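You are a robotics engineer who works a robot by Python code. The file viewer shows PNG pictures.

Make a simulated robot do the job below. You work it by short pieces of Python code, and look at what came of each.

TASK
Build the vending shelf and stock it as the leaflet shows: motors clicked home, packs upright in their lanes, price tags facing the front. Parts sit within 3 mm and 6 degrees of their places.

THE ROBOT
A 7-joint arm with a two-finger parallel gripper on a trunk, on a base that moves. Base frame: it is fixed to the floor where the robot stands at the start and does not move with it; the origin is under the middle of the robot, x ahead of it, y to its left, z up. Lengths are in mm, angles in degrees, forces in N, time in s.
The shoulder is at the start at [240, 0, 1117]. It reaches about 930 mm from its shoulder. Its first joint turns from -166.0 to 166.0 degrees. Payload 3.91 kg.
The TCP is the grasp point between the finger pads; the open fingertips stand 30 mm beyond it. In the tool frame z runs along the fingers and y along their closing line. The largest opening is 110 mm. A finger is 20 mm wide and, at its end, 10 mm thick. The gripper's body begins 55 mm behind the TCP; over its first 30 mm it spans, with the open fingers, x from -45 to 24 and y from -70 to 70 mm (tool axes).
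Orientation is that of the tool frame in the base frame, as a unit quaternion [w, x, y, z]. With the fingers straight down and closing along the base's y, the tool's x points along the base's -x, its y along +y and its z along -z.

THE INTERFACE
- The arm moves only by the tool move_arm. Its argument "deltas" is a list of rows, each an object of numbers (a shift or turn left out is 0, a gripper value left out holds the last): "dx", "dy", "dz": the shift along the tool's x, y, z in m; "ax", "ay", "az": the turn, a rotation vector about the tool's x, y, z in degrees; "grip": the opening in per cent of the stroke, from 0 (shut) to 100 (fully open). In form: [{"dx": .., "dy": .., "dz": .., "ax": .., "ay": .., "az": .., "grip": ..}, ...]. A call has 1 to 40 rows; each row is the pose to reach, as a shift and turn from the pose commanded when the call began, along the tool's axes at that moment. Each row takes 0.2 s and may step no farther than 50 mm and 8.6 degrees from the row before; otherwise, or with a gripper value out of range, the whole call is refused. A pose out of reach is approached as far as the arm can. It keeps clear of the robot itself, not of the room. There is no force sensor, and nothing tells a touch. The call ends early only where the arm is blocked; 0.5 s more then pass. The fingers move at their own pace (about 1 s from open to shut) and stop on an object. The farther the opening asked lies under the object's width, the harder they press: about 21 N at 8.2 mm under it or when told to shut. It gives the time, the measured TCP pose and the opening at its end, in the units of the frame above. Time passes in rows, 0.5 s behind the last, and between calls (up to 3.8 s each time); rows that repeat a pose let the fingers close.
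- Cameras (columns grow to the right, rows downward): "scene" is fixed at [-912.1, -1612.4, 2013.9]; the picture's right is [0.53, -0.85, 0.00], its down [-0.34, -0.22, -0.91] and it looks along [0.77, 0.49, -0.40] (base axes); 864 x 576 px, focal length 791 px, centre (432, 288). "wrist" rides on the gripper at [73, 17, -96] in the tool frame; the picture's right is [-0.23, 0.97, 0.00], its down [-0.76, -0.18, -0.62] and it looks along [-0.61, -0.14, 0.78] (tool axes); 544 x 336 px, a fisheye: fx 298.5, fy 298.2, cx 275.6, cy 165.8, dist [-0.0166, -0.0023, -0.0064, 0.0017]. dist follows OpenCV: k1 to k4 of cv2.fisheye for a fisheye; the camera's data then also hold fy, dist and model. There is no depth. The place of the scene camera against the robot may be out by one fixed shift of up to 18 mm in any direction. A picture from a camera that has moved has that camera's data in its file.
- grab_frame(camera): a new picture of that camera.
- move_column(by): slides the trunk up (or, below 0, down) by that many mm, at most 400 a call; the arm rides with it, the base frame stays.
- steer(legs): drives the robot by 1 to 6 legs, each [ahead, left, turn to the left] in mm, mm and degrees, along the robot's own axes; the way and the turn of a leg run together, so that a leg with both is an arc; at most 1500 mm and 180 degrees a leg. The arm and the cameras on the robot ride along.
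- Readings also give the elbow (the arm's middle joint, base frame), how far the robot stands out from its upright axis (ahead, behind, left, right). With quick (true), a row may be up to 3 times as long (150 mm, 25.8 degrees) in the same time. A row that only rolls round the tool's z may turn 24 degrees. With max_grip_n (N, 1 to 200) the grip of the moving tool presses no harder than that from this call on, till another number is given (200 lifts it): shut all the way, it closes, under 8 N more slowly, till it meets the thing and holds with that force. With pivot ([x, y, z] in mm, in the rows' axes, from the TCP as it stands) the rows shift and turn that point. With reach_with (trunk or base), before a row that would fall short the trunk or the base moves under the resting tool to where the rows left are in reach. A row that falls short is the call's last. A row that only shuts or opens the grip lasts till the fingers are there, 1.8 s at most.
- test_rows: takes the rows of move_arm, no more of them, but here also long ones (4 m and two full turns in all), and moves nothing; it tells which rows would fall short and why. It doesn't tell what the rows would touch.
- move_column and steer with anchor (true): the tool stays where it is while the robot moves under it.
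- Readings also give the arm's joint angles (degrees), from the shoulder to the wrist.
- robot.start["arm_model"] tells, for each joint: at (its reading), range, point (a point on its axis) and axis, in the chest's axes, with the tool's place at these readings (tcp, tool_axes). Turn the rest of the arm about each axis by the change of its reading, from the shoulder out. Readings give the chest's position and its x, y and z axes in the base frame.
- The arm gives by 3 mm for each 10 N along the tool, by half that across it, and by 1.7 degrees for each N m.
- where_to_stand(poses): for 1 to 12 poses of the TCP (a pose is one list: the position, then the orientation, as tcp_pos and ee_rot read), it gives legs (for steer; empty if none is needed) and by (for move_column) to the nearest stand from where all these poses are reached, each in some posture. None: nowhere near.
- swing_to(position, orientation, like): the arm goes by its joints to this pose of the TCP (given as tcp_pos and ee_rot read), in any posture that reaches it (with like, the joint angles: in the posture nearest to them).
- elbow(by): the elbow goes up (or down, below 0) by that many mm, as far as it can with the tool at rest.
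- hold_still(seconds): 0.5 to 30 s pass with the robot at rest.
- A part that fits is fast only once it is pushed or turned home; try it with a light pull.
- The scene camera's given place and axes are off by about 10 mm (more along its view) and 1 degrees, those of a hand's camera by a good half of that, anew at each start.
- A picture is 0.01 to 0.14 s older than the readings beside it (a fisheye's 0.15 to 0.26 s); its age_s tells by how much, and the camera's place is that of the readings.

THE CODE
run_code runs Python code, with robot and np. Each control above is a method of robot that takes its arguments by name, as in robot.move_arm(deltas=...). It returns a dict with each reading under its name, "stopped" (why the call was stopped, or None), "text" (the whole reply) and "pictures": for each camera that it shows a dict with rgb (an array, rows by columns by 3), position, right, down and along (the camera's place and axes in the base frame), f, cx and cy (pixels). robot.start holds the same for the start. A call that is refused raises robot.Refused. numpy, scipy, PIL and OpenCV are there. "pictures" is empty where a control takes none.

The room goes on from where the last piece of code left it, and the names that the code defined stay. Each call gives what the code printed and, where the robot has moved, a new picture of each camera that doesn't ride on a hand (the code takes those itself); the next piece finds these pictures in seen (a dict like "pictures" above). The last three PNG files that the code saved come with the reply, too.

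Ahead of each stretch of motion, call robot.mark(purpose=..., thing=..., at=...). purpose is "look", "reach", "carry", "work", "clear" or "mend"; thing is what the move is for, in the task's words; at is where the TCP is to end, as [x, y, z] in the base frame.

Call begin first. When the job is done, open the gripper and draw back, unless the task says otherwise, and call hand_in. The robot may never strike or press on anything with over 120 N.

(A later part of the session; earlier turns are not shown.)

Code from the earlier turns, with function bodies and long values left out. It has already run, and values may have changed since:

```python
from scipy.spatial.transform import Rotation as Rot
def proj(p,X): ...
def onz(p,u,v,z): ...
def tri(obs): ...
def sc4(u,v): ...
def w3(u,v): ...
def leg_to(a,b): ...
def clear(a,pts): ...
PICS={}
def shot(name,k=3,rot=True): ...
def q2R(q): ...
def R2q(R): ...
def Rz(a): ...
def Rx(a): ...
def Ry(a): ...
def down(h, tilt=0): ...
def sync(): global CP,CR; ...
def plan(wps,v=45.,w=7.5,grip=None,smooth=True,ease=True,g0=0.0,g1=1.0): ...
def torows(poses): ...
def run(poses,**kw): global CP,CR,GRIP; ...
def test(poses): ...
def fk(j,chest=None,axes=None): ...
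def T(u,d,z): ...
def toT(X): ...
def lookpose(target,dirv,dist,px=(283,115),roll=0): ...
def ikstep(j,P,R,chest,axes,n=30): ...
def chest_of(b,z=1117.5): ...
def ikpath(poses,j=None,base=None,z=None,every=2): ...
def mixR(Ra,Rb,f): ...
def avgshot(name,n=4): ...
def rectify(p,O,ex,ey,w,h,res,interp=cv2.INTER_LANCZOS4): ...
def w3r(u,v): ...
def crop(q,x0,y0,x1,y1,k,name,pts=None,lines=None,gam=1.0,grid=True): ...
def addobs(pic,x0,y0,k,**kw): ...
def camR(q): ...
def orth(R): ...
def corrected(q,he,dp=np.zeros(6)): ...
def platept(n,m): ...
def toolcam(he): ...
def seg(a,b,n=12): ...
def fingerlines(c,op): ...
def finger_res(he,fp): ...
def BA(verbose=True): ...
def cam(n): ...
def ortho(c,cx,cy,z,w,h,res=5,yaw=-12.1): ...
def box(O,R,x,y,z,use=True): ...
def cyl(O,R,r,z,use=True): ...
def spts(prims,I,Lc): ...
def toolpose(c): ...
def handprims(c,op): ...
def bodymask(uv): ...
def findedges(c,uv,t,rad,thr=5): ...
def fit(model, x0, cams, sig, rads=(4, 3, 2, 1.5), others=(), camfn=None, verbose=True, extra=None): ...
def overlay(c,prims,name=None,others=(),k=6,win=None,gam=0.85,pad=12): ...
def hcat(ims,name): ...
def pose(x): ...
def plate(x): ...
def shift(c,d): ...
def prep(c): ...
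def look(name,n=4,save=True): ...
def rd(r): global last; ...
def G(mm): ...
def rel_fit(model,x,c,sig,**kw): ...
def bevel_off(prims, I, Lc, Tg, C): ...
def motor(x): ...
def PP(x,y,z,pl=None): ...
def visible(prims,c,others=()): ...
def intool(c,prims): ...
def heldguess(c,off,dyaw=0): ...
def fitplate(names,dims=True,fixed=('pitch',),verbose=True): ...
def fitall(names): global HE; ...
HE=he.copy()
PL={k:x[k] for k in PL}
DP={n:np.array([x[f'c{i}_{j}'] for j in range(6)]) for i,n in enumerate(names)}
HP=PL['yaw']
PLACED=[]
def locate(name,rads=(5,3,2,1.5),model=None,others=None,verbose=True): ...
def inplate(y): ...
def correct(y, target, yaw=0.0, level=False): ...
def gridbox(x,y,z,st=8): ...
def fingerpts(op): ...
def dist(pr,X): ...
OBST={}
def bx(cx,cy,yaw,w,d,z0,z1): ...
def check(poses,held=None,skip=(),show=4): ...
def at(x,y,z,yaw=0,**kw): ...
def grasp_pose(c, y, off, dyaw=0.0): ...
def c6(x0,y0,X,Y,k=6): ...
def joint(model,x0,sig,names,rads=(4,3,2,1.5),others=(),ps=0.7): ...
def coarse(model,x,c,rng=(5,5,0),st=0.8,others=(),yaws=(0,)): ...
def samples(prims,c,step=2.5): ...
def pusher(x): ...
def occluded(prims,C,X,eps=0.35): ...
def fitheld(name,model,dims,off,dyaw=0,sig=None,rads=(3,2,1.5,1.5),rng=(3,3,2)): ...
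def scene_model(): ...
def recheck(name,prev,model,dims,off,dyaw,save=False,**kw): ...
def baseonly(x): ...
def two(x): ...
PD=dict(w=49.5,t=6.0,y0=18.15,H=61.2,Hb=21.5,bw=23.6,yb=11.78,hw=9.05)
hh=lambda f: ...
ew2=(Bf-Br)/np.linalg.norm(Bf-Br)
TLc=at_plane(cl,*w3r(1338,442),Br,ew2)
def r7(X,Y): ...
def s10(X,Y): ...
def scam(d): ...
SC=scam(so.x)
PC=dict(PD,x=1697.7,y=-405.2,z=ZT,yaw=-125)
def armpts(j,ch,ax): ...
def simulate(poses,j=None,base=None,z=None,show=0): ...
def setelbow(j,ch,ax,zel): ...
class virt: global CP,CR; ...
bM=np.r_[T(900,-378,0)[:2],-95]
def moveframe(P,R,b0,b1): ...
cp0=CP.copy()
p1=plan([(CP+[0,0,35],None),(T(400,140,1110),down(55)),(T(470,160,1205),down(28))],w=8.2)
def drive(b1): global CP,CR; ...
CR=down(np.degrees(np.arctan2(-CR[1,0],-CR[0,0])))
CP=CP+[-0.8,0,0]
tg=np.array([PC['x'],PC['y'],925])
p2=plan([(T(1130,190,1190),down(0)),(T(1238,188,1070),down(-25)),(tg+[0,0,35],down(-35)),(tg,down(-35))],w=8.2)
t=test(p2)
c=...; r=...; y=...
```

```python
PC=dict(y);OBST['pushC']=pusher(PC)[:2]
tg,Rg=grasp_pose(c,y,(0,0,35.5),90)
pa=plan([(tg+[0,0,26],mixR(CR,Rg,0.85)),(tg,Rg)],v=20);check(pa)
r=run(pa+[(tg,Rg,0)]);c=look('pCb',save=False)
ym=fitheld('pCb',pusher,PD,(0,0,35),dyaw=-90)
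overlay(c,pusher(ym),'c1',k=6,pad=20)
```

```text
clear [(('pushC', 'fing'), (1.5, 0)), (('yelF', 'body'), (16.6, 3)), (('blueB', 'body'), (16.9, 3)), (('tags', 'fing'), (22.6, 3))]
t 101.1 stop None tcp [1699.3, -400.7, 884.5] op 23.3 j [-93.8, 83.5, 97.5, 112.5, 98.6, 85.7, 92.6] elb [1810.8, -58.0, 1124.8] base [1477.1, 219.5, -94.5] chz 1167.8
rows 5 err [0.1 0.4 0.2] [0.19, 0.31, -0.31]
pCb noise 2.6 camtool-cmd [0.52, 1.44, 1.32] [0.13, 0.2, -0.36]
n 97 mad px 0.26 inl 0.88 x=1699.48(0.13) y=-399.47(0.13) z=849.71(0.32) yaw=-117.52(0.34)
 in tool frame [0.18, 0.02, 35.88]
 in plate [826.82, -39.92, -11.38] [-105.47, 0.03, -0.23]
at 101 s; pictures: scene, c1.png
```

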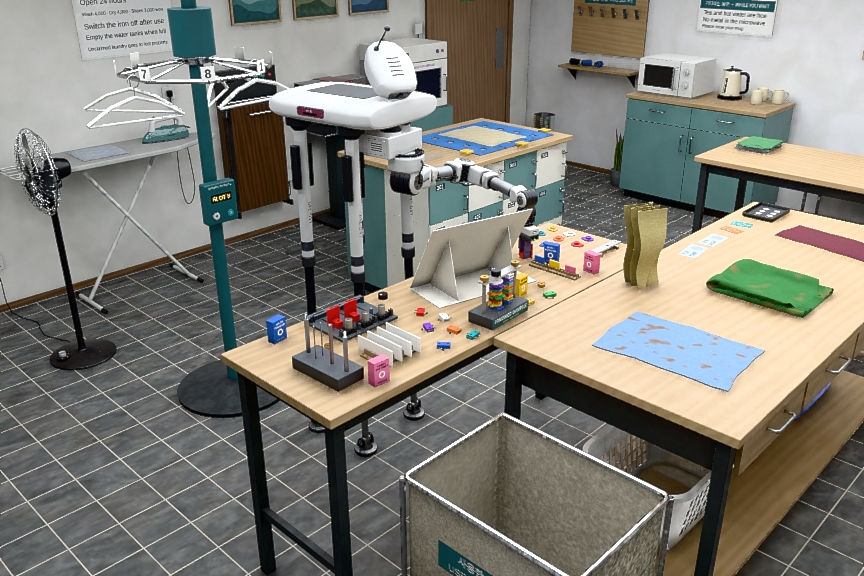

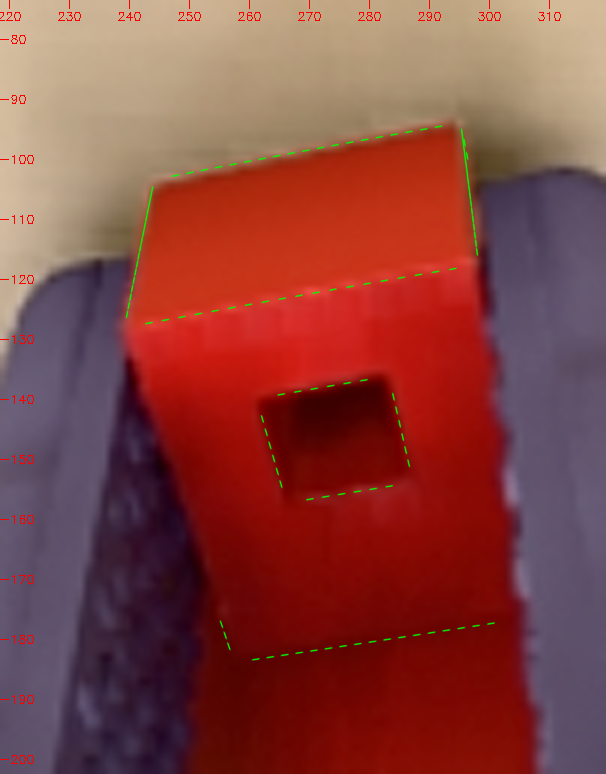

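```python
OBST.pop('pushC');HC=np.array([0.2,0,35.8]);held=PICS['pCb']['held']
bA=np.r_[T(432,-412,0)[:2],-96]
P=CP.copy()
p3=plan([(P+[0,0,50],None),(T(1235,180,1080),down(-15)),(T(1130,178,1195),down(5)),(T(975,178,1207),down(30))],w=8.2)
ok=check(p3,held[:2])>3;simulate(p3);t=test(p3)
if ok and 'every row' in t['text']:
    robot.mark(purpose='carry',thing='third pusher',at=PP(70,0,36).round().tolist())
    r=run(p3)
    if r['elbow'][2]>1240:
        r=drive(bA);print(toT(CP))
        CP=(CP+np.array(r['tcp_pos']))/2
        Rg=down(HP+90+0.6);tg=PP(70,0,28)-Rg@HC+[-2,3,0]
        p4=plan([(tg+[0,0,60],mixR(CR,Rg,0.92)),(tg,Rg)],w=8.2);ok=check(p4,held[:2])>3;simulate(p4);t=test(p4)
        if ok and 'every row' in t['text']:
            r=run(p4);c,ym=recheck('pCc','pCb',pusher,PD,HC,-90.6,save=True,rng=None)
```

```text
clear [(('yelF', 'body'), (23.6, 0)), (('blueB', 'body'), (23.8, 0)), (('tags', 'fing'), (32.0, 0)), (('tags', 'held'), (34.3, 0))]
arm clear (107, 'leaflet', 0) err 0.0 jmin [-93.7  85.   61.4 112.6  50.2  87.1  -1.7] jmax [-74.8 119.3  95.3 122.9  96.7 102.3  91.8]
every row is in reach
t 104.3 stop None tcp [1434.0, -343.6, 1208.5] op 22.9 j [-72.0, 114.2, 58.9, 122.7, 52.3, 100.0, -5.2] elb [1738.8, -171.0, 1326.9] base [1477.1, 219.5, -94.5] chz 1163.6
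rows 13 err [1.2 0.1 1.5] [0.08, 0.14, 0.02]
t 108.9 stop None tcp [953.8, -223.3, 1208.6] op 22.9 j [-72.0, 114.3, 58.8, 122.6, 52.3, 100.0, -5.1] elb [1264.3, -59.5, 1327.8] base [1006.7, 336.0, -95.5] chz 1164.1
pred-read [-1.3 -3.1 -1.6] [0.03, -0.11, 0.4]
[ 481.4  156.6 1207. ]
clear [(('shelf', 'held'), (8.4, 7)), (('shelf', 'fing'), (15.4, 7)), (('puM', 'fing'), (16.8, 7)), (('puM', 'held'), (17.8, 7))]
arm clear (139, 'leaflet', 7) err 0.0 jmin [-77.4 109.8  60.6 125.1  53.5  65.6 -63.8] jmax [-69.8 113.8 104.5 142.6  88.7  97.7  -9.4]
every row is in reach
t 110.8 stop None tcp [965.4, -199.7, 924.7] op 22.9 j [-71.3, 103.5, 101.6, 142.4, 90.7, 72.0, -63.6] elb [1289.4, -79.4, 1241.1] base [1006.6, 336.0, -95.5] chz 1163.0
rows 8 err [-0.3 -0.5 -0.2] [0.03, 0.32, -0.41]
pCc noise 4.3 camtool-cmd [-1.6, -2.53, 0.46] [-0.03, 0.19, -0.47]
n 628 mad px 0.27 inl 0.78 c0=3.66(0.09) c1=-3.24(0.10) c2=3.66(0.07) c3=-0.46(0.03) c4=0.39(0.03) c5=0.04(0.03)
 tool-cmd [1.43, -6.44, 3.4] [-0.5, 0.58, -0.43]
n 107 mad px 0.19 inl 0.91 x=966.83(0.09) y=-206.06(0.13) z=891.64(0.28) yaw=-12.87(0.29)
 in tool frame [0.05, -0.07, 36.66]
 in plate [69.93, -3.72, 30.55] [-0.82, 0.46, -0.61]
at 111 s; pictures: scene, w.png
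```

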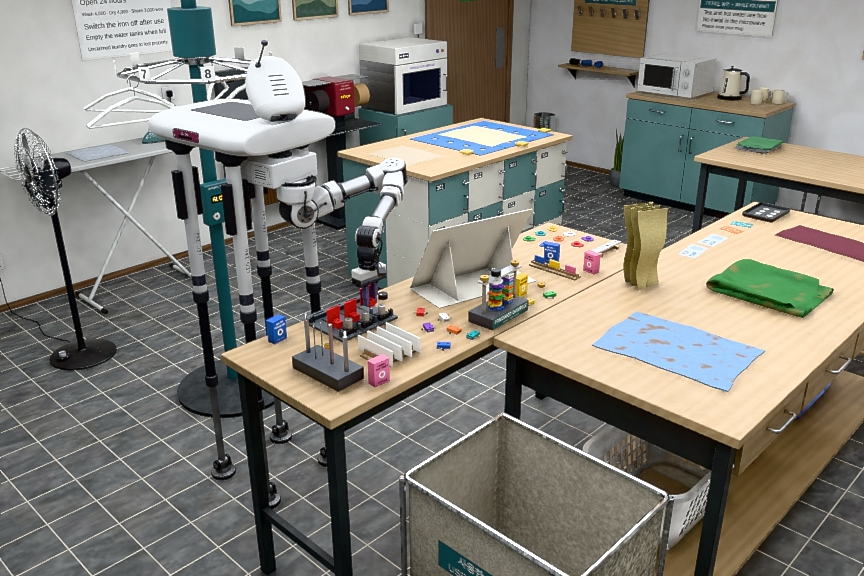

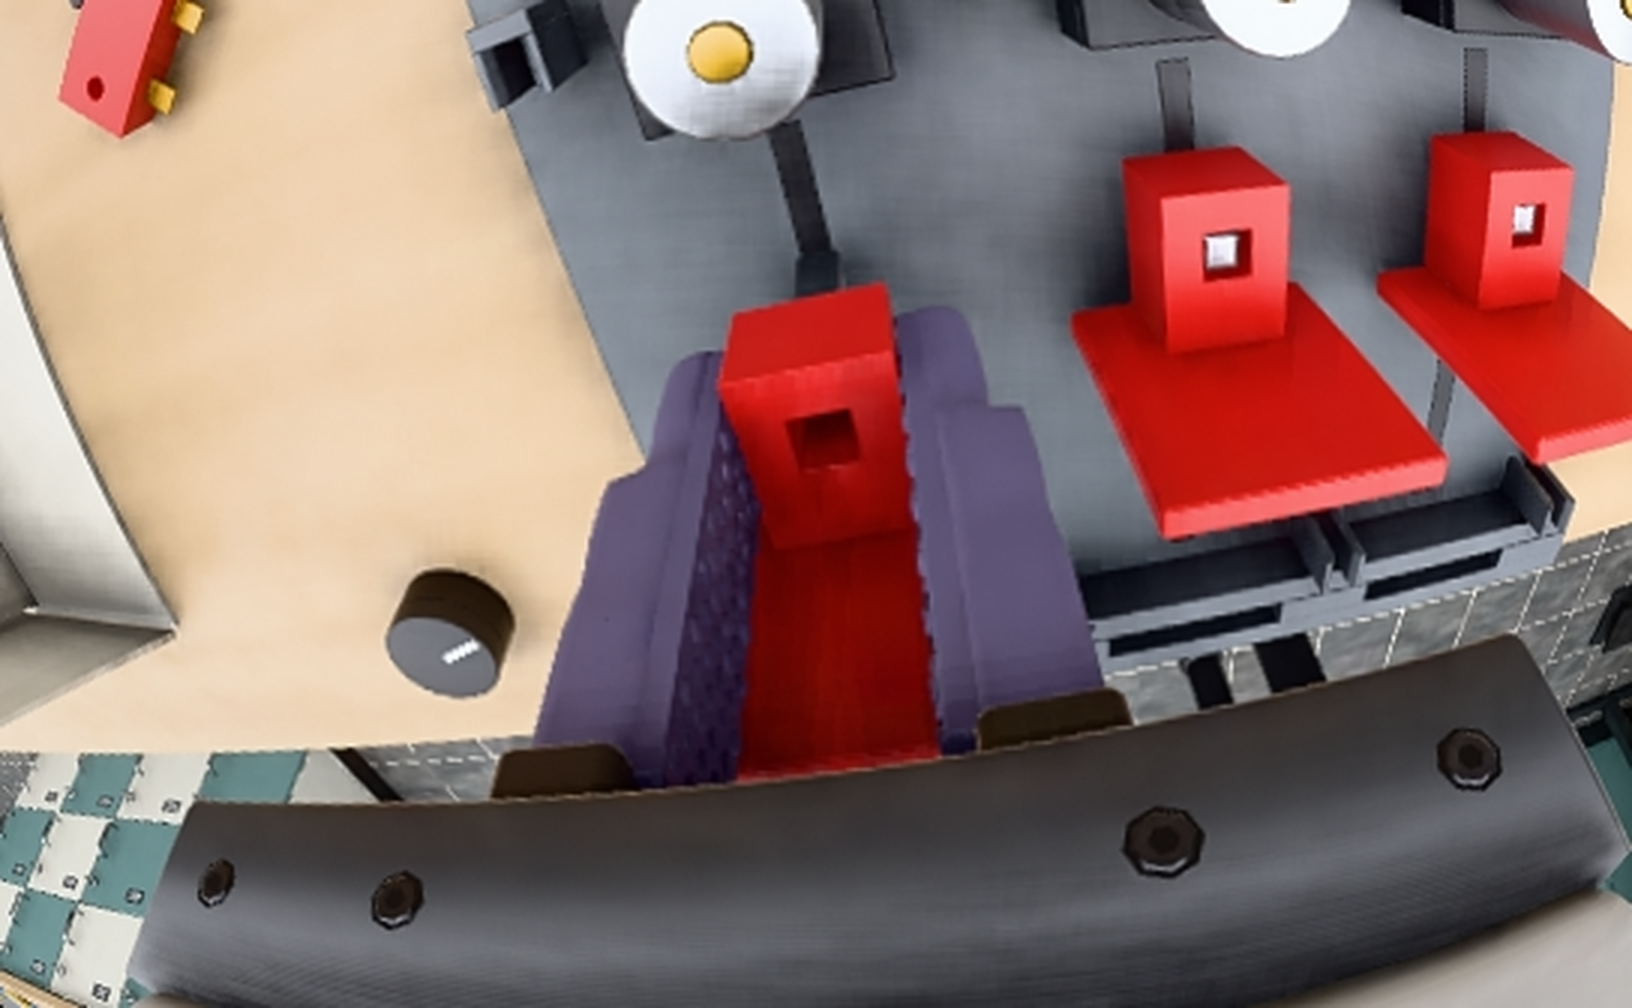

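```python
def locate(name,rads=(5,3,2,1.5),model=None,others=None,verbose=True,sr=0.15,sp=2.5):
    base=prep(dict(PICS[name]));c0=prep(corrected(base,HE));pr=plate(PL) if model is None else model;oth=sum(PLACED,[]) if others is None else others
    def moved(x): return [(k,cc+np.array([x['x'],x['y'],x['z']]),h,R,u) for k,cc,h,R,u in pr]
    x=coarse(moved,dict(x=-2.,y=1.,z=-1.5,yaw=0),c0,(5,5,4),0.8,others=oth)
    x0={f'c{j}':0. for j in range(6)};x0.update(c0=-x['x'],c1=-x['y'],c2=-x['z']);sig={f'c{j}':(sp if j<3 else sr) for j in range(6)}
    cf=lambda x,i:corrected(base,HE,np.array([x[f'c{j}'] for j in range(6)]))
    x=fit(lambda x:pr,x0,[base],sig,rads=(3,2,1.5,1.5),camfn=cf,others=oth,verbose=verbose)
    DP[name]=np.array([x[f'c{j}'] for j in range(6)]);c=cf(x,0);P,R=toolpose(c)
    print(' tool-cmd',(P-base['CP']).round(2).tolist(),np.degrees(Rot.from_matrix(R@base['CR'].T).as_rotvec()).round(2).tolist())
    return c
FIXED=lambda:plate(PL)+sum(PLACED[:3],[])
c=locate('pCc',model=FIXED(),others=sum(PLACED[3:],[]));ym=fitheld('pCc',pusher,PD,HC,-90.6,rng=None)
for xx in(0,-70):
    yy=fit(pusher,at(xx,0,0,**PD),[c],dict(x=1,y=1,z=1,yaw=3),rads=(3,2,1.5));print(inplate(yy))
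overlay(c,FIXED(),'c1',k=4,win=(130,0,544,240),others=sum(PLACED[3:],[]))
```

```text
n 738 mad px 0.26 inl 0.9 c0=3.69(0.07) c1=0.71(0.05) c2=3.35(0.06) c3=0.06(0.02) c4=0.10(0.02) c5=-0.13(0.02)
 tool-cmd [2.08, -1.8, 3.83] [0.02, 0.29, -0.6]
n 107 mad px 0.19 inl 0.91 x=967.67(0.09) y=-201.08(0.14) z=892.06(0.27) yaw=-13.04(0.29)
 in tool frame [0.05, -0.07, 36.66]
 in plate [69.71, 1.32, 30.97] [-0.99, 0.29, -0.04]
n 291 mad px 0.17 inl 0.96 x=898.91(0.03) y=-188.39(0.06) z=861.65(0.08) yaw=-12.43(0.07)
(array([-0.2, -0.6,  0.6]), array([-0.4,  0. ,  0. ]))
n 204 mad px 0.21 inl 0.91 x=830.98(0.10) y=-173.42(0.11) z=861.73(0.14) yaw=-11.46(0.14)
(array([-69.7,  -0.2,   0.6]), array([0.6, 0. , 0. ]))
at 111 s; pictures: c1.png
```

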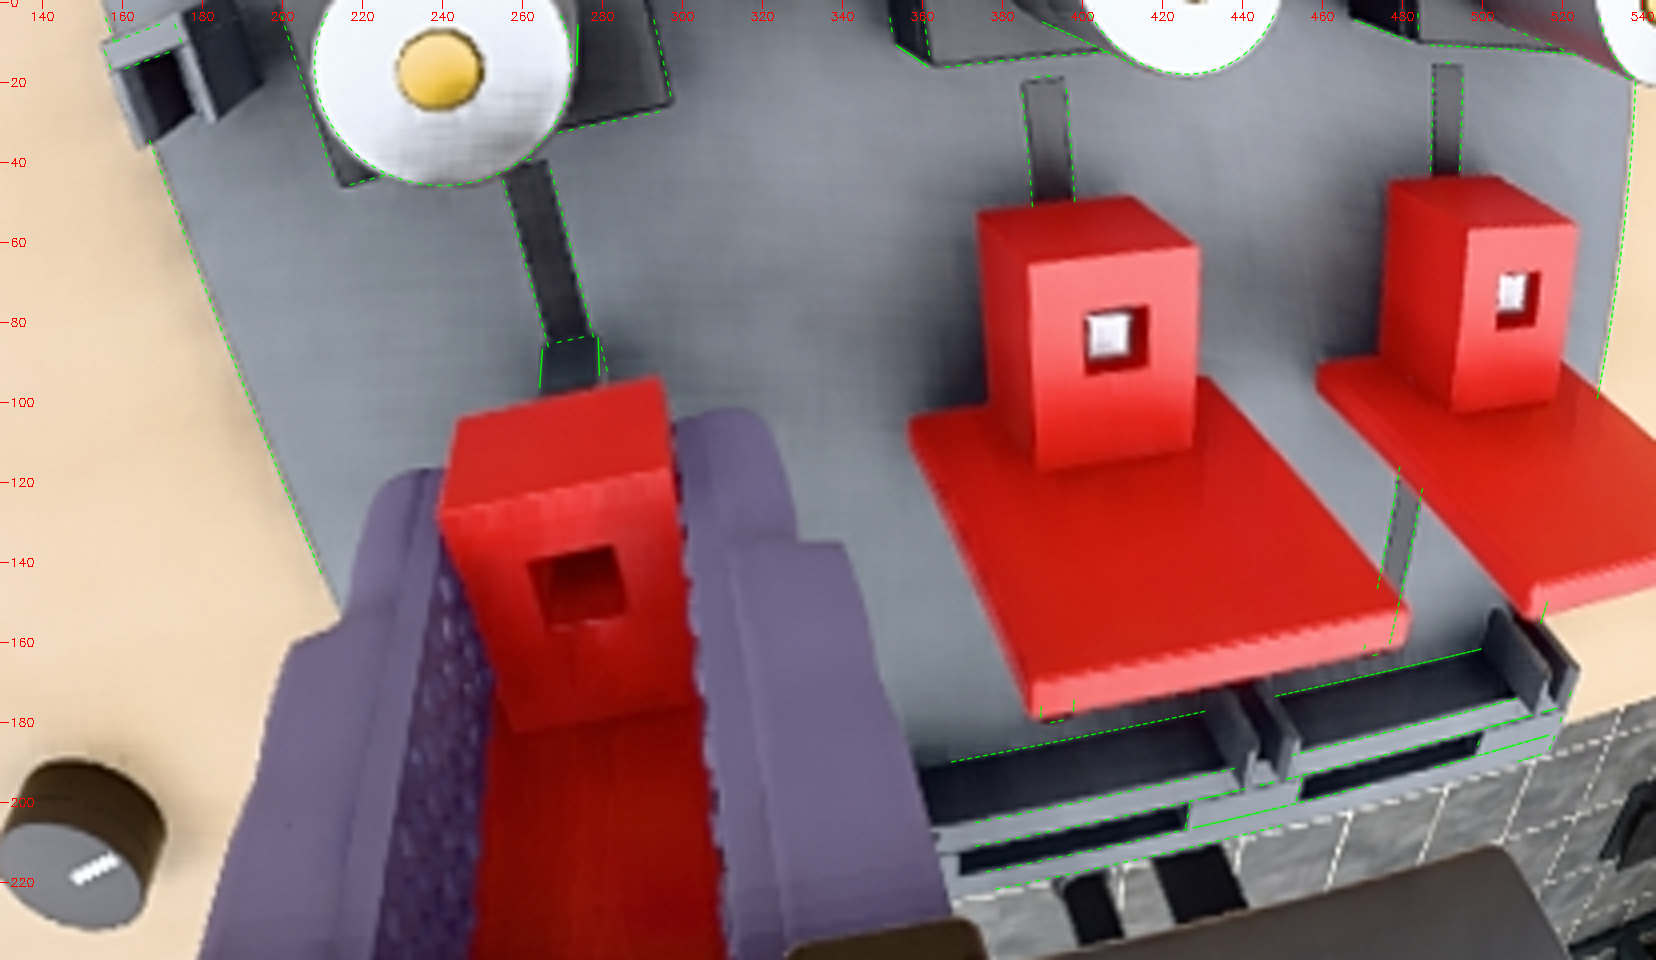

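```python
def recheck(name,prev,model,dims,off,dyaw,save=False,**kw):
    look(name,save=save);PICS[name]['held']=PICS[prev]['held'];c=locate(name,model=FIXED(),others=sum(PLACED[3:],[]));return c,fitheld(name,model,dims,off,dyaw=dyaw,**kw)
P,R=correct(ym,(70,0.15,12),yaw=-0.3)
robot.mark(purpose='work',thing='third pusher',at=(P-[0,0,12]).round().tolist())
r=run([(P+[0,0,14],R,None),(P+[0,0,9],R,None),(P+[0,0,4.5],R,None),(P,R,None)])
c,ym=recheck('pCd','pCc',pusher,PD,HC,-90.6,rng=None)
p,e=inplate(ym)
if p[2]<15:
    P=CP.copy();r=run([(P-[0,0,d],CR.copy(),None) for d in(5,10,p[2]+2.5)])
    c,ym=recheck('pCe','pCc',pusher,PD,HC,-90.6,rng=None)
```

```text
t 111.9 stop None tcp [965.0, -200.0, 906.4] op 22.9 j [-70.3, 102.1, 105.0, 141.8, 94.1, 71.1, -64.9] elb [1288.8, -84.8, 1230.3] base [1006.6, 336.0, -95.5] chz 1162.9
rows 4 err [-0.7  0.5  0.5] [-0.06, 0.25, -0.52]
pCd noise 5.2 camtool-cmd [-1.72, -2.08, 1.0] [0.12, 0.2, -0.64]
n 494 mad px 0.2 inl 0.92 c0=3.88(0.05) c1=0.00(0.05) c2=2.54(0.04) c3=-0.04(0.03) c4=-0.08(0.02) c5=0.35(0.02)
 tool-cmd [1.89, -1.95, 3.54] [0.08, 0.12, -0.29]
n 112 mad px 0.2 inl 0.95 x=967.68(0.08) y=-202.36(0.13) z=872.70(0.26) yaw=-12.19(0.27)
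 in tool frame [-0.04, -0.14, 36.76]
 in plate [69.99, 0.07, 11.62] [-0.14, 0.14, 0.05]
t 112.8 stop None tcp [963.9, -199.3, 897.3] op 22.9 j [-69.7, 101.4, 106.6, 141.5, 95.9, 70.6, -65.5] elb [1288.4, -89.2, 1225.1] base [1006.6, 336.0, -95.5] chz 1163.6
rows 3 err [-1.8  1.2  5.5] [-0.22, 0.26, -0.68]
pCe noise 3.9 camtool-cmd [-1.7, -1.34, 5.87] [-0.22, 0.12, -0.63]
n 504 mad px 0.24 inl 0.87 c0=3.62(0.04) c1=-0.69(0.04) c2=-0.08(0.04) c3=0.09(0.03) c4=-0.05(0.02) c5=0.32(0.02)
 tool-cmd [1.63, -1.73, 5.91] [-0.13, 0.07, -0.31]
n 113 mad px 0.24 inl 0.88 x=967.40(0.09) y=-202.45(0.14) z=861.44(0.28) yaw=-12.25(0.28)
 in tool frame [0.15, -0.12, 36.28]
 in plate [69.73, -0.07, 0.35] [-0.2, 0.04, -0.14]
at 113 s; pictures: scene
```

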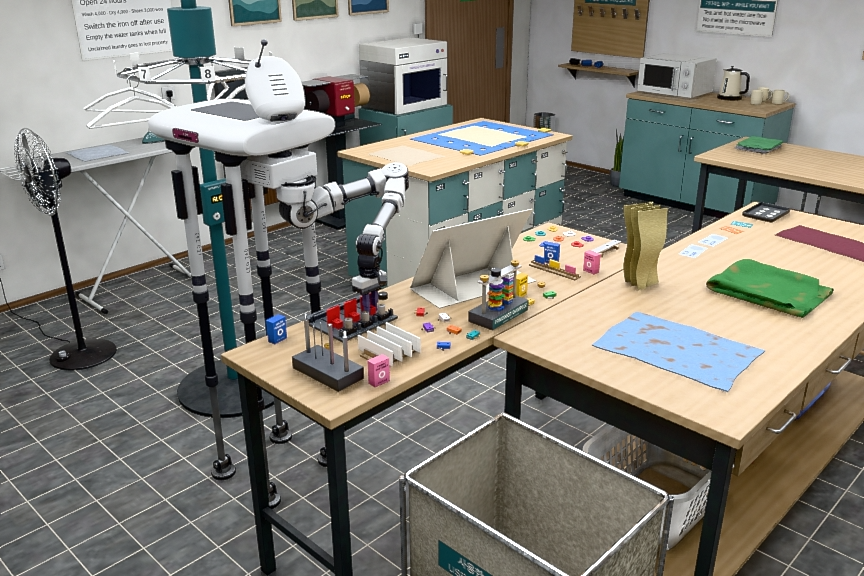

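```python
PLACED.append(pusher(at(70,0,0,**PD)));OBST['puL']=PLACED[-1][:2]
a=crop(PICS['m2c'],0,0,135,215,5,None,gam=2.0);b=crop(PICS['pBa'],0,165,150,295,7,None,gam=2.0)
hcat([a,b],'c1')
ca=cam('a2');cm=cam('m2c');cp=cam('pBa');w=cam('w0')
print('d4 top front',tri([(ca,*c6(0,0,260,263)),(cm,*w3(250,540)),(cam('p1'),*w3(765,741))]))
print('d4 bot front',tri([(ca,*c6(0,0,392,203)),(cm,*w3(353,388)),(cam('p1'),*w3(775,645)),(cam('m3c'),*w3(1147,571))]))
print('d3 top front',tri([(ca,*c6(0,0,160,170)),(cm,*w3(138,357)),(cam('p1'),*w3(668,732))]))
print('d3 bot front',tri([(ca,*c6(0,0,293,113)),(cm,*w3(275,230)),(cam('p1'),*w3(685,638)),(cam('m3c'),*w3(862,617))]))
print('d1 top front',tri([(cp,*w3(282,738)),(w,*c6(220,50,820,1092)),(cam('p1'),*w3(483,708))]))
print('d1 bot front',tri([(cp,*w3(345,596)),(cam('p1'),*w3(512,625))]))
print('d4 top back',onz(ca,*c6(0,0,103,716),909),'d1 top back',onz(w,*c6(220,50,265,1105),909))
```

```text
d4 top front (array([ 863. , -333.6,  909.6]), [0.641085004489631, 1.0184886259704544, 1.5620436790106])
d4 bot front (array([ 863.6, -337. ,  858.9]), [0.6245502354409731, 0.27469573643768014, 0.9952456294391985, 0.288048447341072])
d3 top front (array([ 827.1, -325.4,  909.7]), [0.2432919870729565, 0.763291089940927, 0.963071178062741])
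d3 bot front (array([ 816.9, -326.2,  859.1]), [8.589759823588478, 9.613050011241022, 10.402588946746928, 27.810490800727813])
d1 top front (array([ 751.5, -311.6,  904.7]), [1.7032238667292139, 1.2631366541718052, 1.7601369102039743])
d1 bot front (array([ 750.8, -315.1,  855.1]), [2.221904780563272, 2.221904780563337])
d4 top back [ 832.3 -478.   909. ] d1 top back [ 715.5 -454.8  909. ]
at 113 s; pictures: c1.png
```

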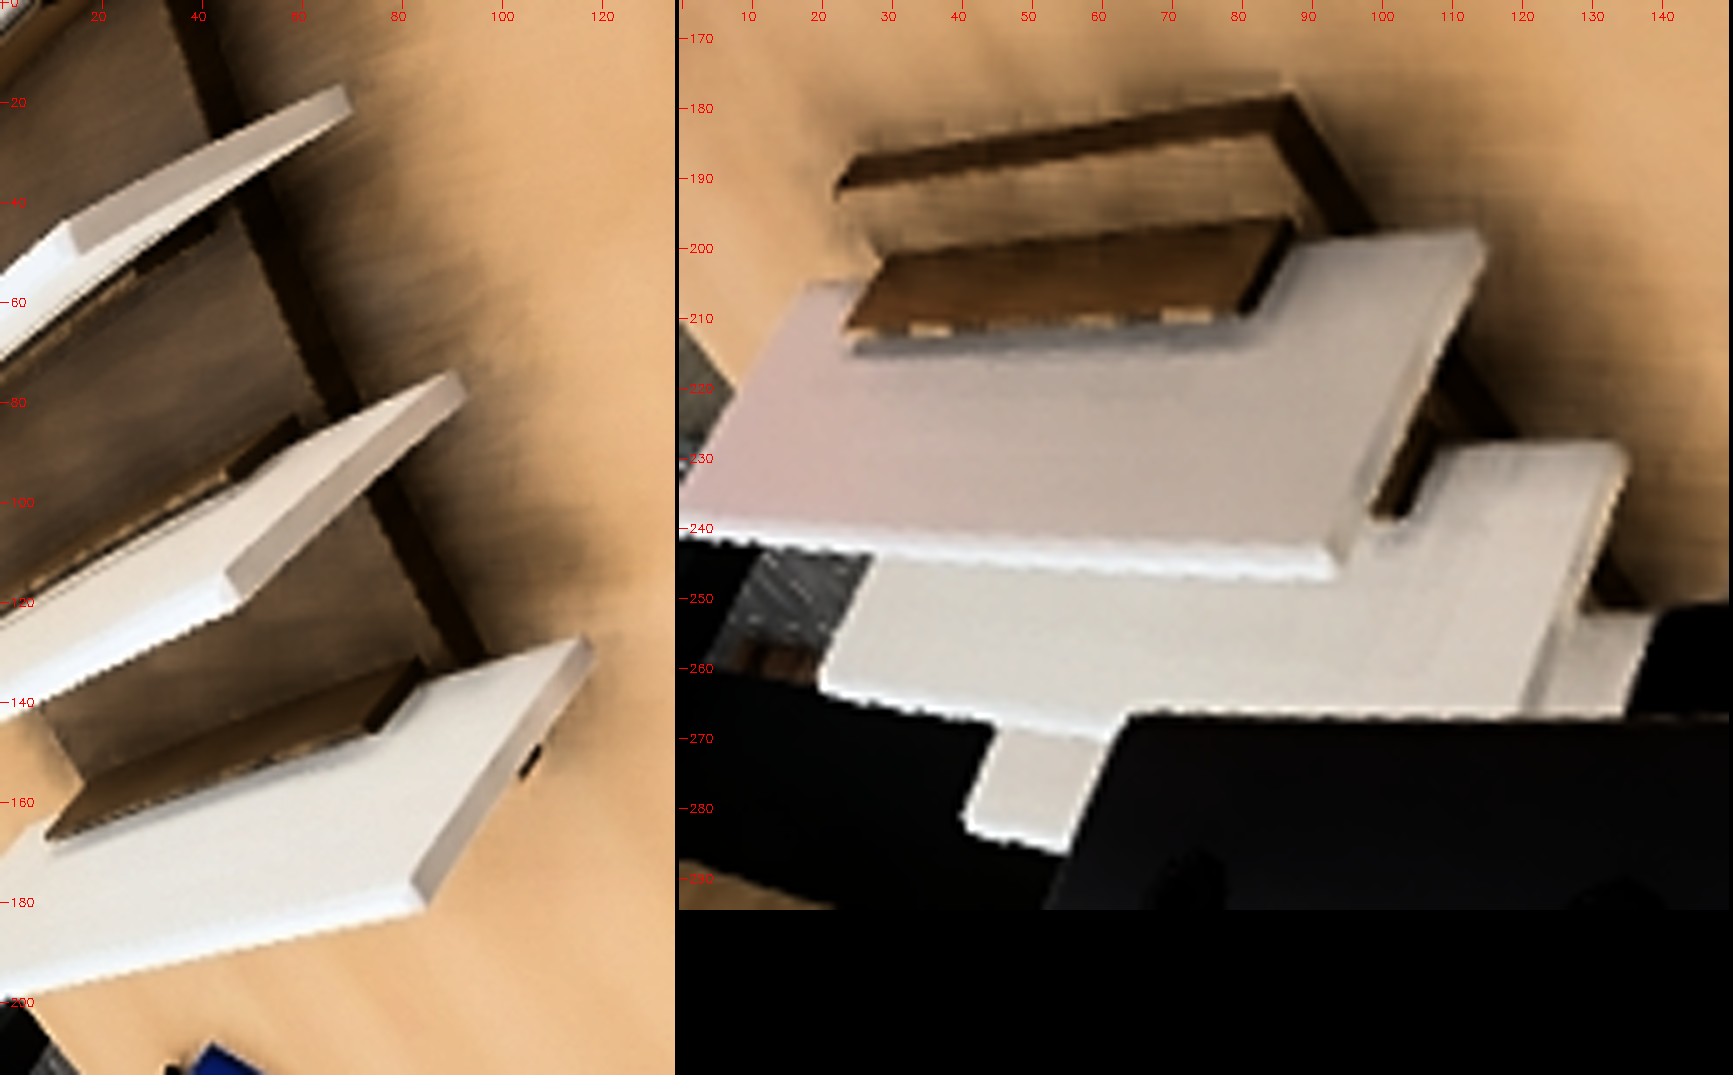

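```python
def divider(x):
    O,R=pose(x);return [box(O,R,(-x['t']/2,x['t']/2),(-x['L']/2,x['L']/2),(0,x['H']),0.8)]
def rackm(x):
    o=[];O=np.array([x['x'],x['y'],x['z']]);R=Rz(x['yaw'])
    for k in range(4):
        Ok=O+R@np.array([(k-1.5)*x['p']+x[f'dx{k}'],x[f'dy{k}'],0]);o+=divider(dict(x=Ok[0],y=Ok[1],z=Ok[2],yaw=x['yaw'],ry=x[f'ry{k}'],t=x['t'],L=x['L'],H=x['H']))
    for k in range(4):
        for sg in(-1,1): o.append(box(O,R,((k-1.5)*x['p']+sg*2.6,(k-1.5)*x['p']+sg*6.5),(-47,47),(0,21),False))
    o.append(box(O,R,(-80,80),(-53,53),(-8,-0.3),False))
    return o
x0=dict(x=792.5,y=-394.5,z=857.5,yaw=-12,p=38,t=4,L=149,H=52,**{f'{a}{k}':0. for k in range(4) for a in('dx','dy','ry')})
sg=dict(x=3,y=3,z=2,yaw=1.5,p=1,t=.7,L=2,H=2,**{f'{a}{k}':v for k in range(4) for a,v in(('dx',.3),('dy',.5),('ry',.5))})
RK,cs=joint(rackm,x0,sg,['m2c','m1c','a2','p1','m3c','m3f','pBa','w0'],rads=(5,3,2,1.5),others=OBST['timer'],ps=1.0)
hcat([overlay(cs[i],rackm(RK),k=k,gam=2,others=OBST['timer']) for i,k in[(0,4),(2,6),(6,5)]],'c1')
```

```text
{'x': 791.26, 'y': -396.19, 'z': 858.73, 'yaw': -12.71, 'p': 37.82, 't': 4.35, 'L': 151.45, 'H': 47.86, 'dx0': 0.02, 'dy0': 0.1, 'ry0': 0.04, 'dx1': -0.04, 'dy1': -0.17, 'ry1': -0.05, 'dx2': 0.01, 'dy2': -0.05, 'ry2': -0.16, 'dx3': -0.01, 'dy3': 0.06, 'ry3': -0.11}
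at 113 s; pictures: c1.png
```

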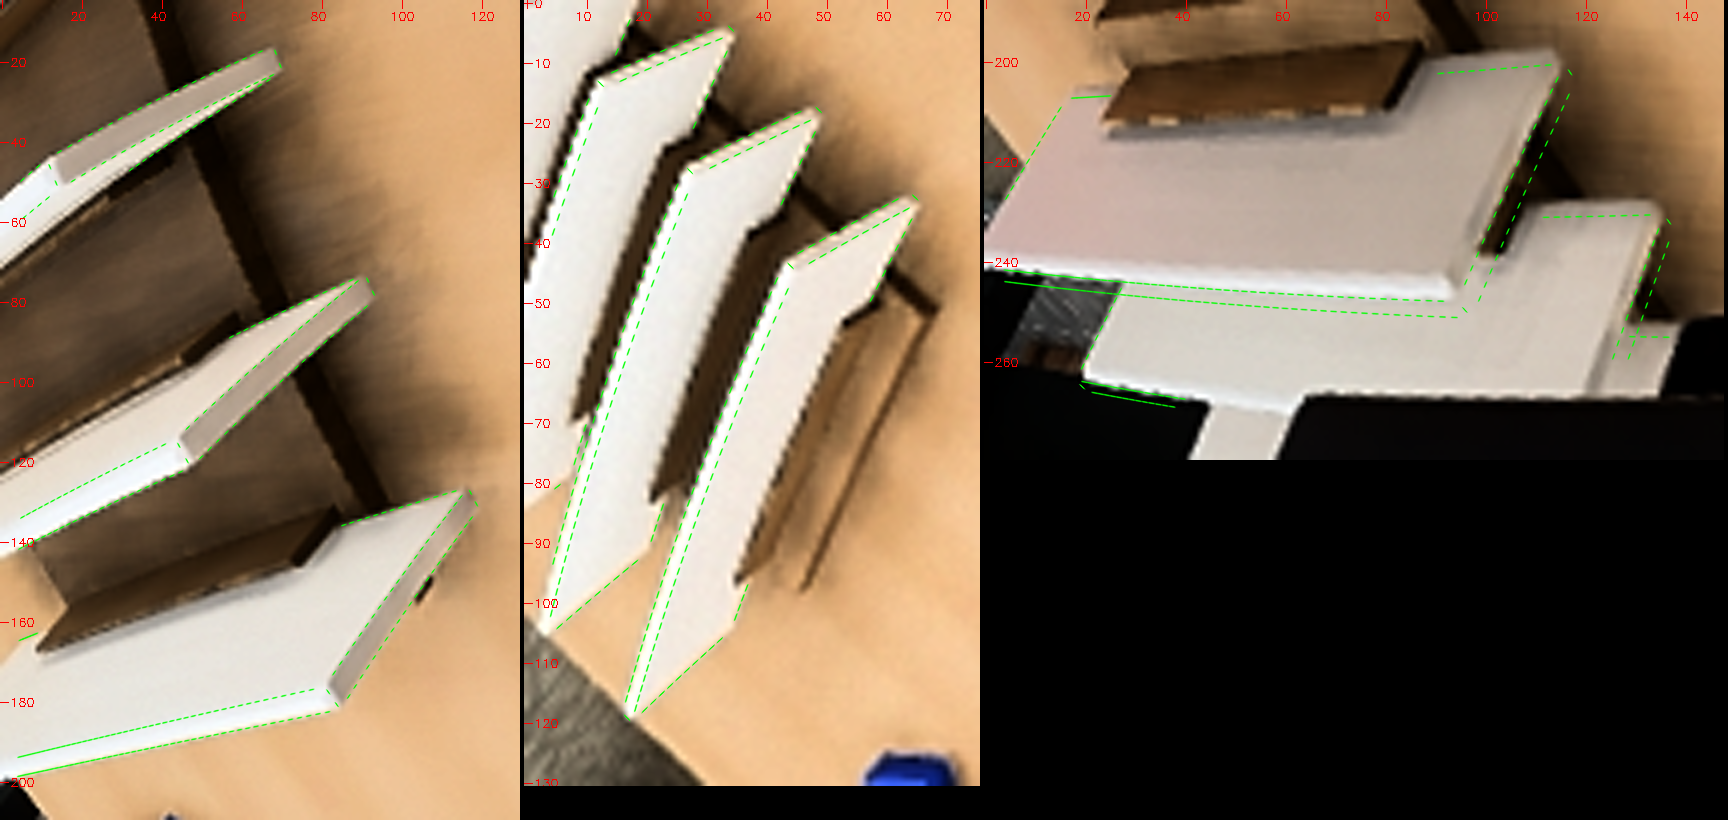

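```python
DD=dict(t=4.1,L=149.3,H=49.5)
def rackdiv(k):
    O=np.array([RK['x'],RK['y'],857.])+Rz(RK['yaw'])@np.array([(k-1.5)*RK['p'],0.5,0]);return dict(DD,x=O[0]-0.5,y=O[1],z=O[2],yaw=RK['yaw'])
OBST.pop('rack')
for k in range(4): OBST[f'd{k}']=divider(rackdiv(k))
OBST['fins']=rackm(RK)[4:]
robot.mark(purpose='clear',thing='third pusher',at=CP.round().tolist())
r=run([(CP+[0,0,1.5],CR.copy(),G(40))])
GOFF=42-DD['L']/2
def divhover(k):
    d=rackdiv(k);o,R=pose(d);return o+R@np.array([0,GOFF,DD['H']+37]),down(d['yaw']+90)
tg,Rg=divhover(3);P=CP.copy()
pa=plan([(P+[-1,-2,40],None),(P+[-18,-40,72],None),(tg+[15,40,22],Rg),(tg,Rg)],grip=G(22),g0=0.3,g1=0.9)
ok=check(pa)>3;simulate(pa)
if ok:
    robot.mark(purpose='reach',thing='first divider',at=(tg-[0,0,29]).round().tolist())
    r=run(pa);c=look('d3a')
```

```text
t 113.5 stop None tcp [964.7, -197.4, 894.8] op 40.3 j [-69.8, 101.3, 107.1, 141.7, 96.5, 70.5, -65.7] elb [1287.7, -86.1, 1221.0] base [1006.6, 336.0, -95.5] chz 1163.1
rows 1 err [-1.   3.1  1.5] [-0.06, 0.25, -0.68]
clear [(('puL', 'fing'), (5.6, 0)), (('shelf', 'fing'), (9.0, 0)), (('puM', 'fing'), (10.5, 0)), (('d3', 'fing'), (11.4, 8))]
arm clear (61, 'leaflet', 8) err 0.0 jmin [-70.6  99.   95.4  90.7  80.   71.5 -65. ] jmax [-35.  105.4 103.7 141.8  92.7  79.2 -46.8]
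t 115.8 stop None tcp [837.1, -438.0, 945.9] op 22.6 j [-34.9, 99.3, 101.1, 90.9, 80.5, 78.8, -46.8] elb [1125.4, -229.1, 1213.3] base [1006.6, 336.0, -95.5] chz 1162.9
rows 9 err [-1.9  2.   2.4] [0.11, 0.23, -0.36]
d3a noise 4.4 camtool-cmd [-3.71, -0.75, 1.45] [0.1, 0.29, -0.39]
at 116 s; pictures: scene, w.png
```

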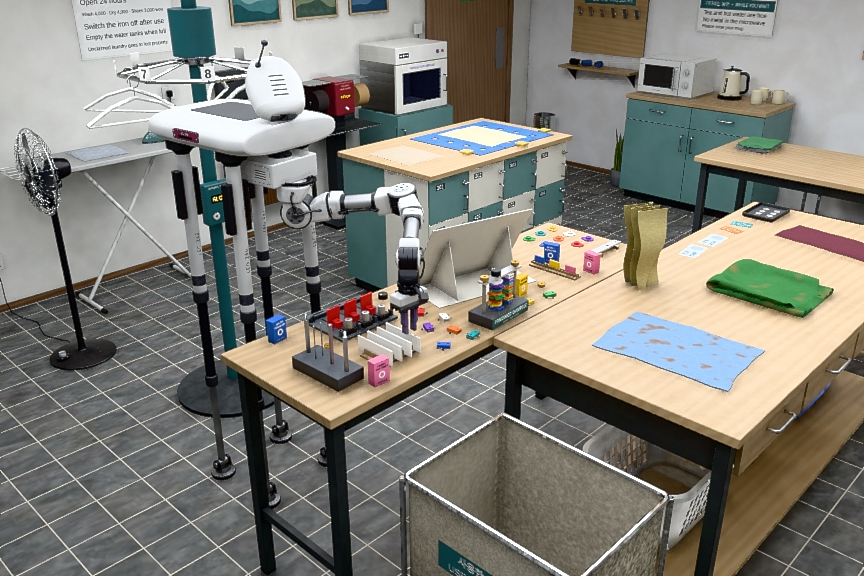

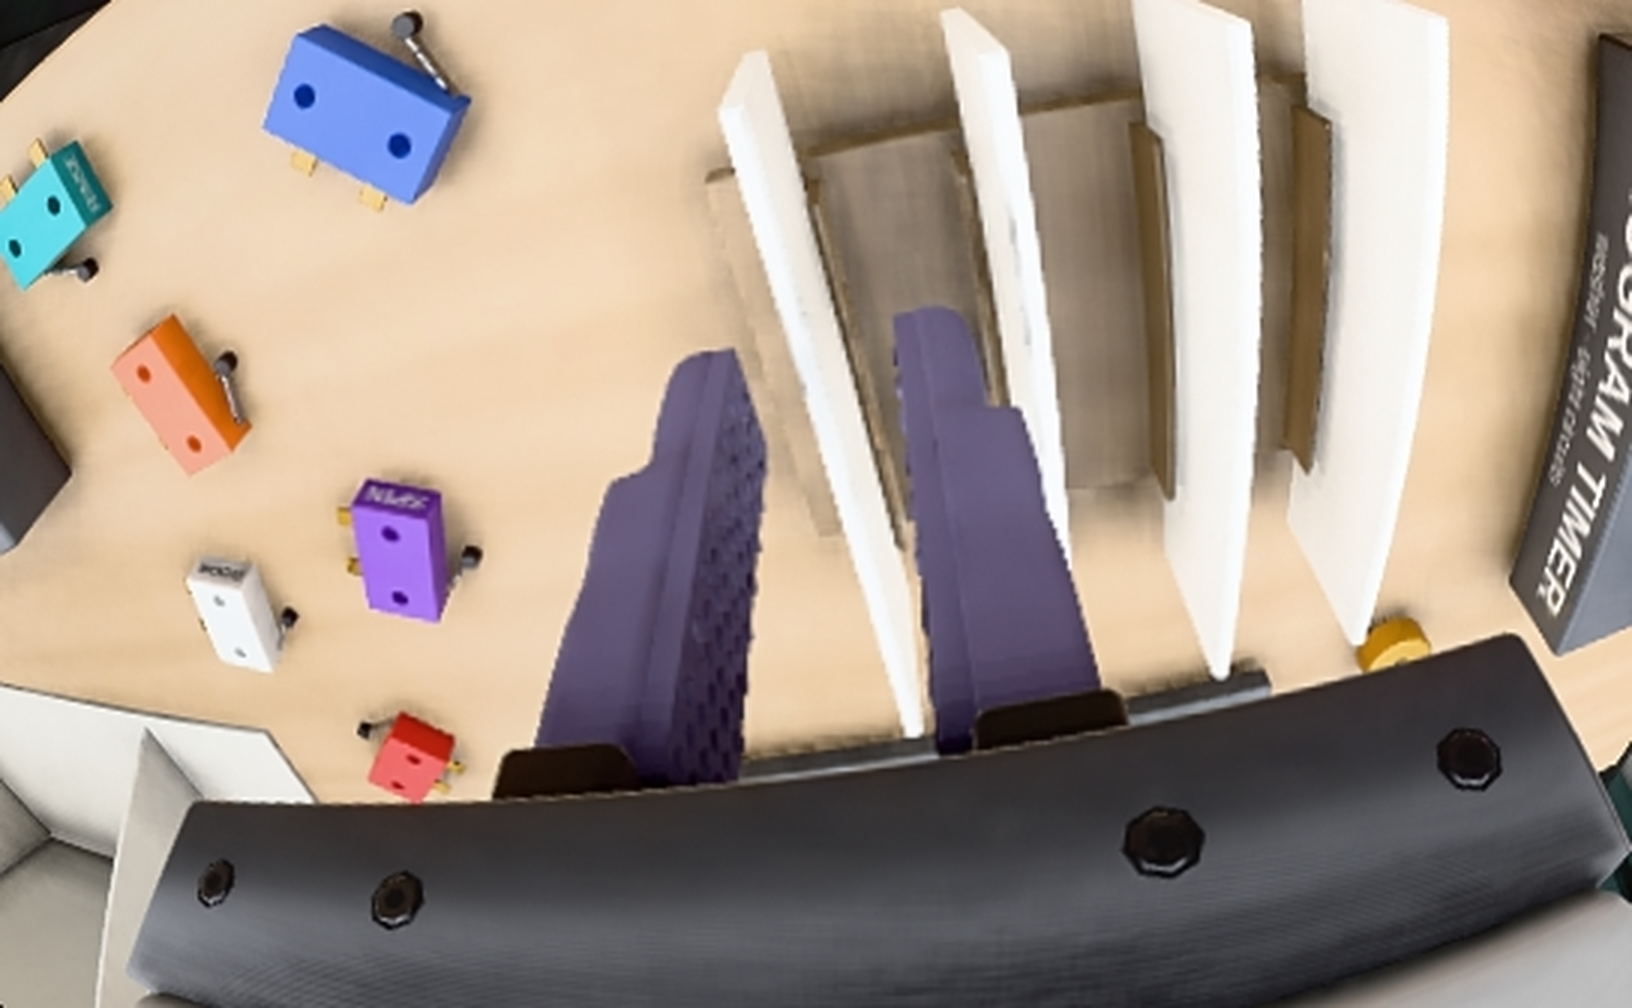

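```python
x0=dict(RK,t=4,L=149.5,H=49.5,z=857.5)
xr=coarse(rackm,x0,c,(5,5,3),0.7,yaws=(-0.5,0,0.5))
print({k:round(xr[k]-x0[k],1) for k in('x','y','z','yaw')})
DP['d3a']=np.r_[[x0[k]-xr[k] for k in 'xyz'],0,0,0]
sg2=dict(sg,t=.3,z=1.5)
RK2,cs=joint(rackm,x0,sg2,['d3a','m2c','m1c','a2','p1','m3c','m3f'],rads=(2.5,2,1.5),others=OBST['timer'],ps=1.0)
c=cs[0];P,R=toolpose(c);print(P-CP)
overlay(c,rackm(RK2),'c1',k=6,gam=2.5)
```

```text
{'x': np.float64(-1.4), 'y': np.float64(-2.1), 'z': np.float64(-2.1), 'yaw': 0.0}
{'x': 791.75, 'y': -396.28, 'z': 858.3, 'yaw': -12.54, 'p': 37.9, 't': 4.33, 'L': 149.15, 'H': 47.75, 'dx0': 0.01, 'dy0': -0.17, 'ry0': -0.13, 'dx1': -0.01, 'dy1': 0.05, 'ry1': 0.01, 'dx2': -0.02, 'dy2': -0.0, 'ry2': -0.02, 'dx3': 0.01, 'dy3': 0.06, 'ry3': -0.15}
[-2.2  1.1  3. ]
at 116 s; pictures: c1.png
```

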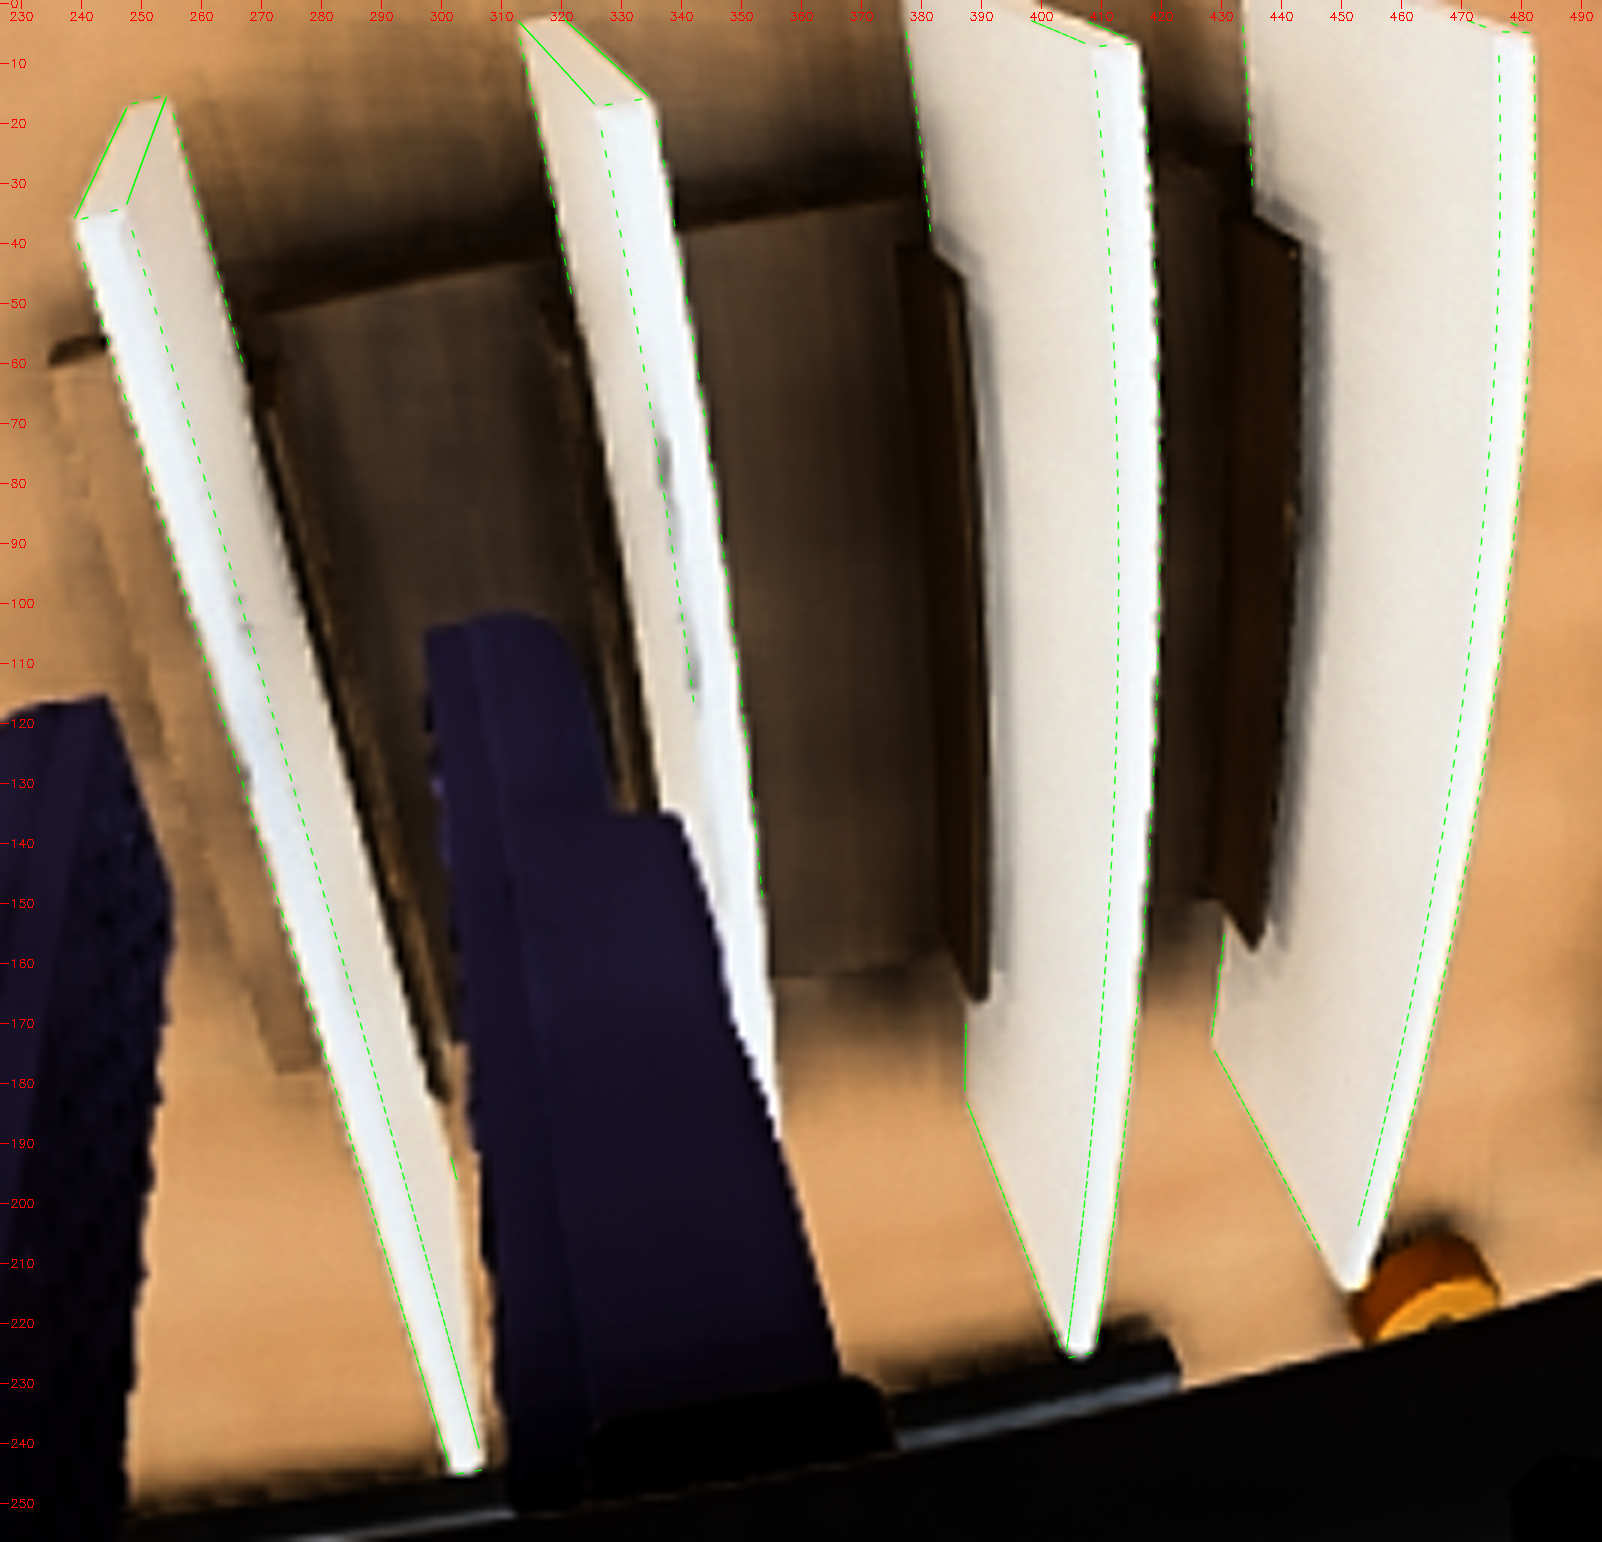

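```python
RK=RK2;DD=dict(t=4.25,L=149.15,H=47.8)
def rackdiv(k,rk=None):
    rk=rk or RK;O=np.array([rk['x'],rk['y'],rk['z']])+Rz(rk['yaw'])@np.array([(k-1.5)*rk['p']+rk[f'dx{k}'],rk[f'dy{k}'],0]);return dict(DD,x=O[0],y=O[1],z=O[2],yaw=rk['yaw'])
HD=np.array([-32.5,-0.1,57.])
def grasp_pose(c,y,off,dyaw=0.):
    P,R=toolpose(c);o,_=pose(y);Rn=down(y['yaw']+dyaw);Pn=o-Rn@np.array(off,float)
    E=R@CR.T;return CP+(Pn-P),E.T@Rn
tg,Rg=grasp_pose(c,rackdiv(3),HD,90);print(tg-CP)
pa=plan([(tg+[0,0,20],Rg),(tg,Rg)],v=18);check(pa)
r=run(pa+[(tg,Rg,0)]);c=look('d3b')
ym=fitheld('d3b',divider,DD,HD,dyaw=-90,rng=(1.5,1.5,1.5),sig=dict(x=2,y=2,z=1,yaw=1))
overlay(c,divider(ym),'c1',k=7,gam=2.5,pad=20)
```

```text
[  3.3  -1.3 -31.2]
clear [(('fins', 'fing'), (2.8, 2)), (('d3', 'fing'), (5.2, 2)), (('d2', 'fing'), (13.2, 2)), (('d1', 'fing'), (51.1, 2))]
t 117.4 stop None tcp [840.0, -437.6, 914.0] op 2.9 j [-34.5, 97.1, 103.6, 90.4, 82.7, 76.8, -47.3] elb [1125.5, -230.2, 1200.1] base [1006.6, 336.0, -95.5] chz 1162.8
rows 4 err [-2.4  3.7  1.7] [0.29, 0.15, -0.39]
d3b noise 3.8 camtool-cmd [-2.84, -0.01, 1.89] [0.29, 0.02, -0.56]
n 101 mad px 0.08 inl 1.0 x=847.08(0.13) y=-409.29(0.15) z=857.12(0.48) yaw=-12.60(0.13)
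 in tool frame [-32.64, -0.17, 57.23]
 in plate [-4.76, -227.47, -3.97] [-0.55, -0.18, 0.28]
at 117 s; pictures: scene, w.png, c1.png
```

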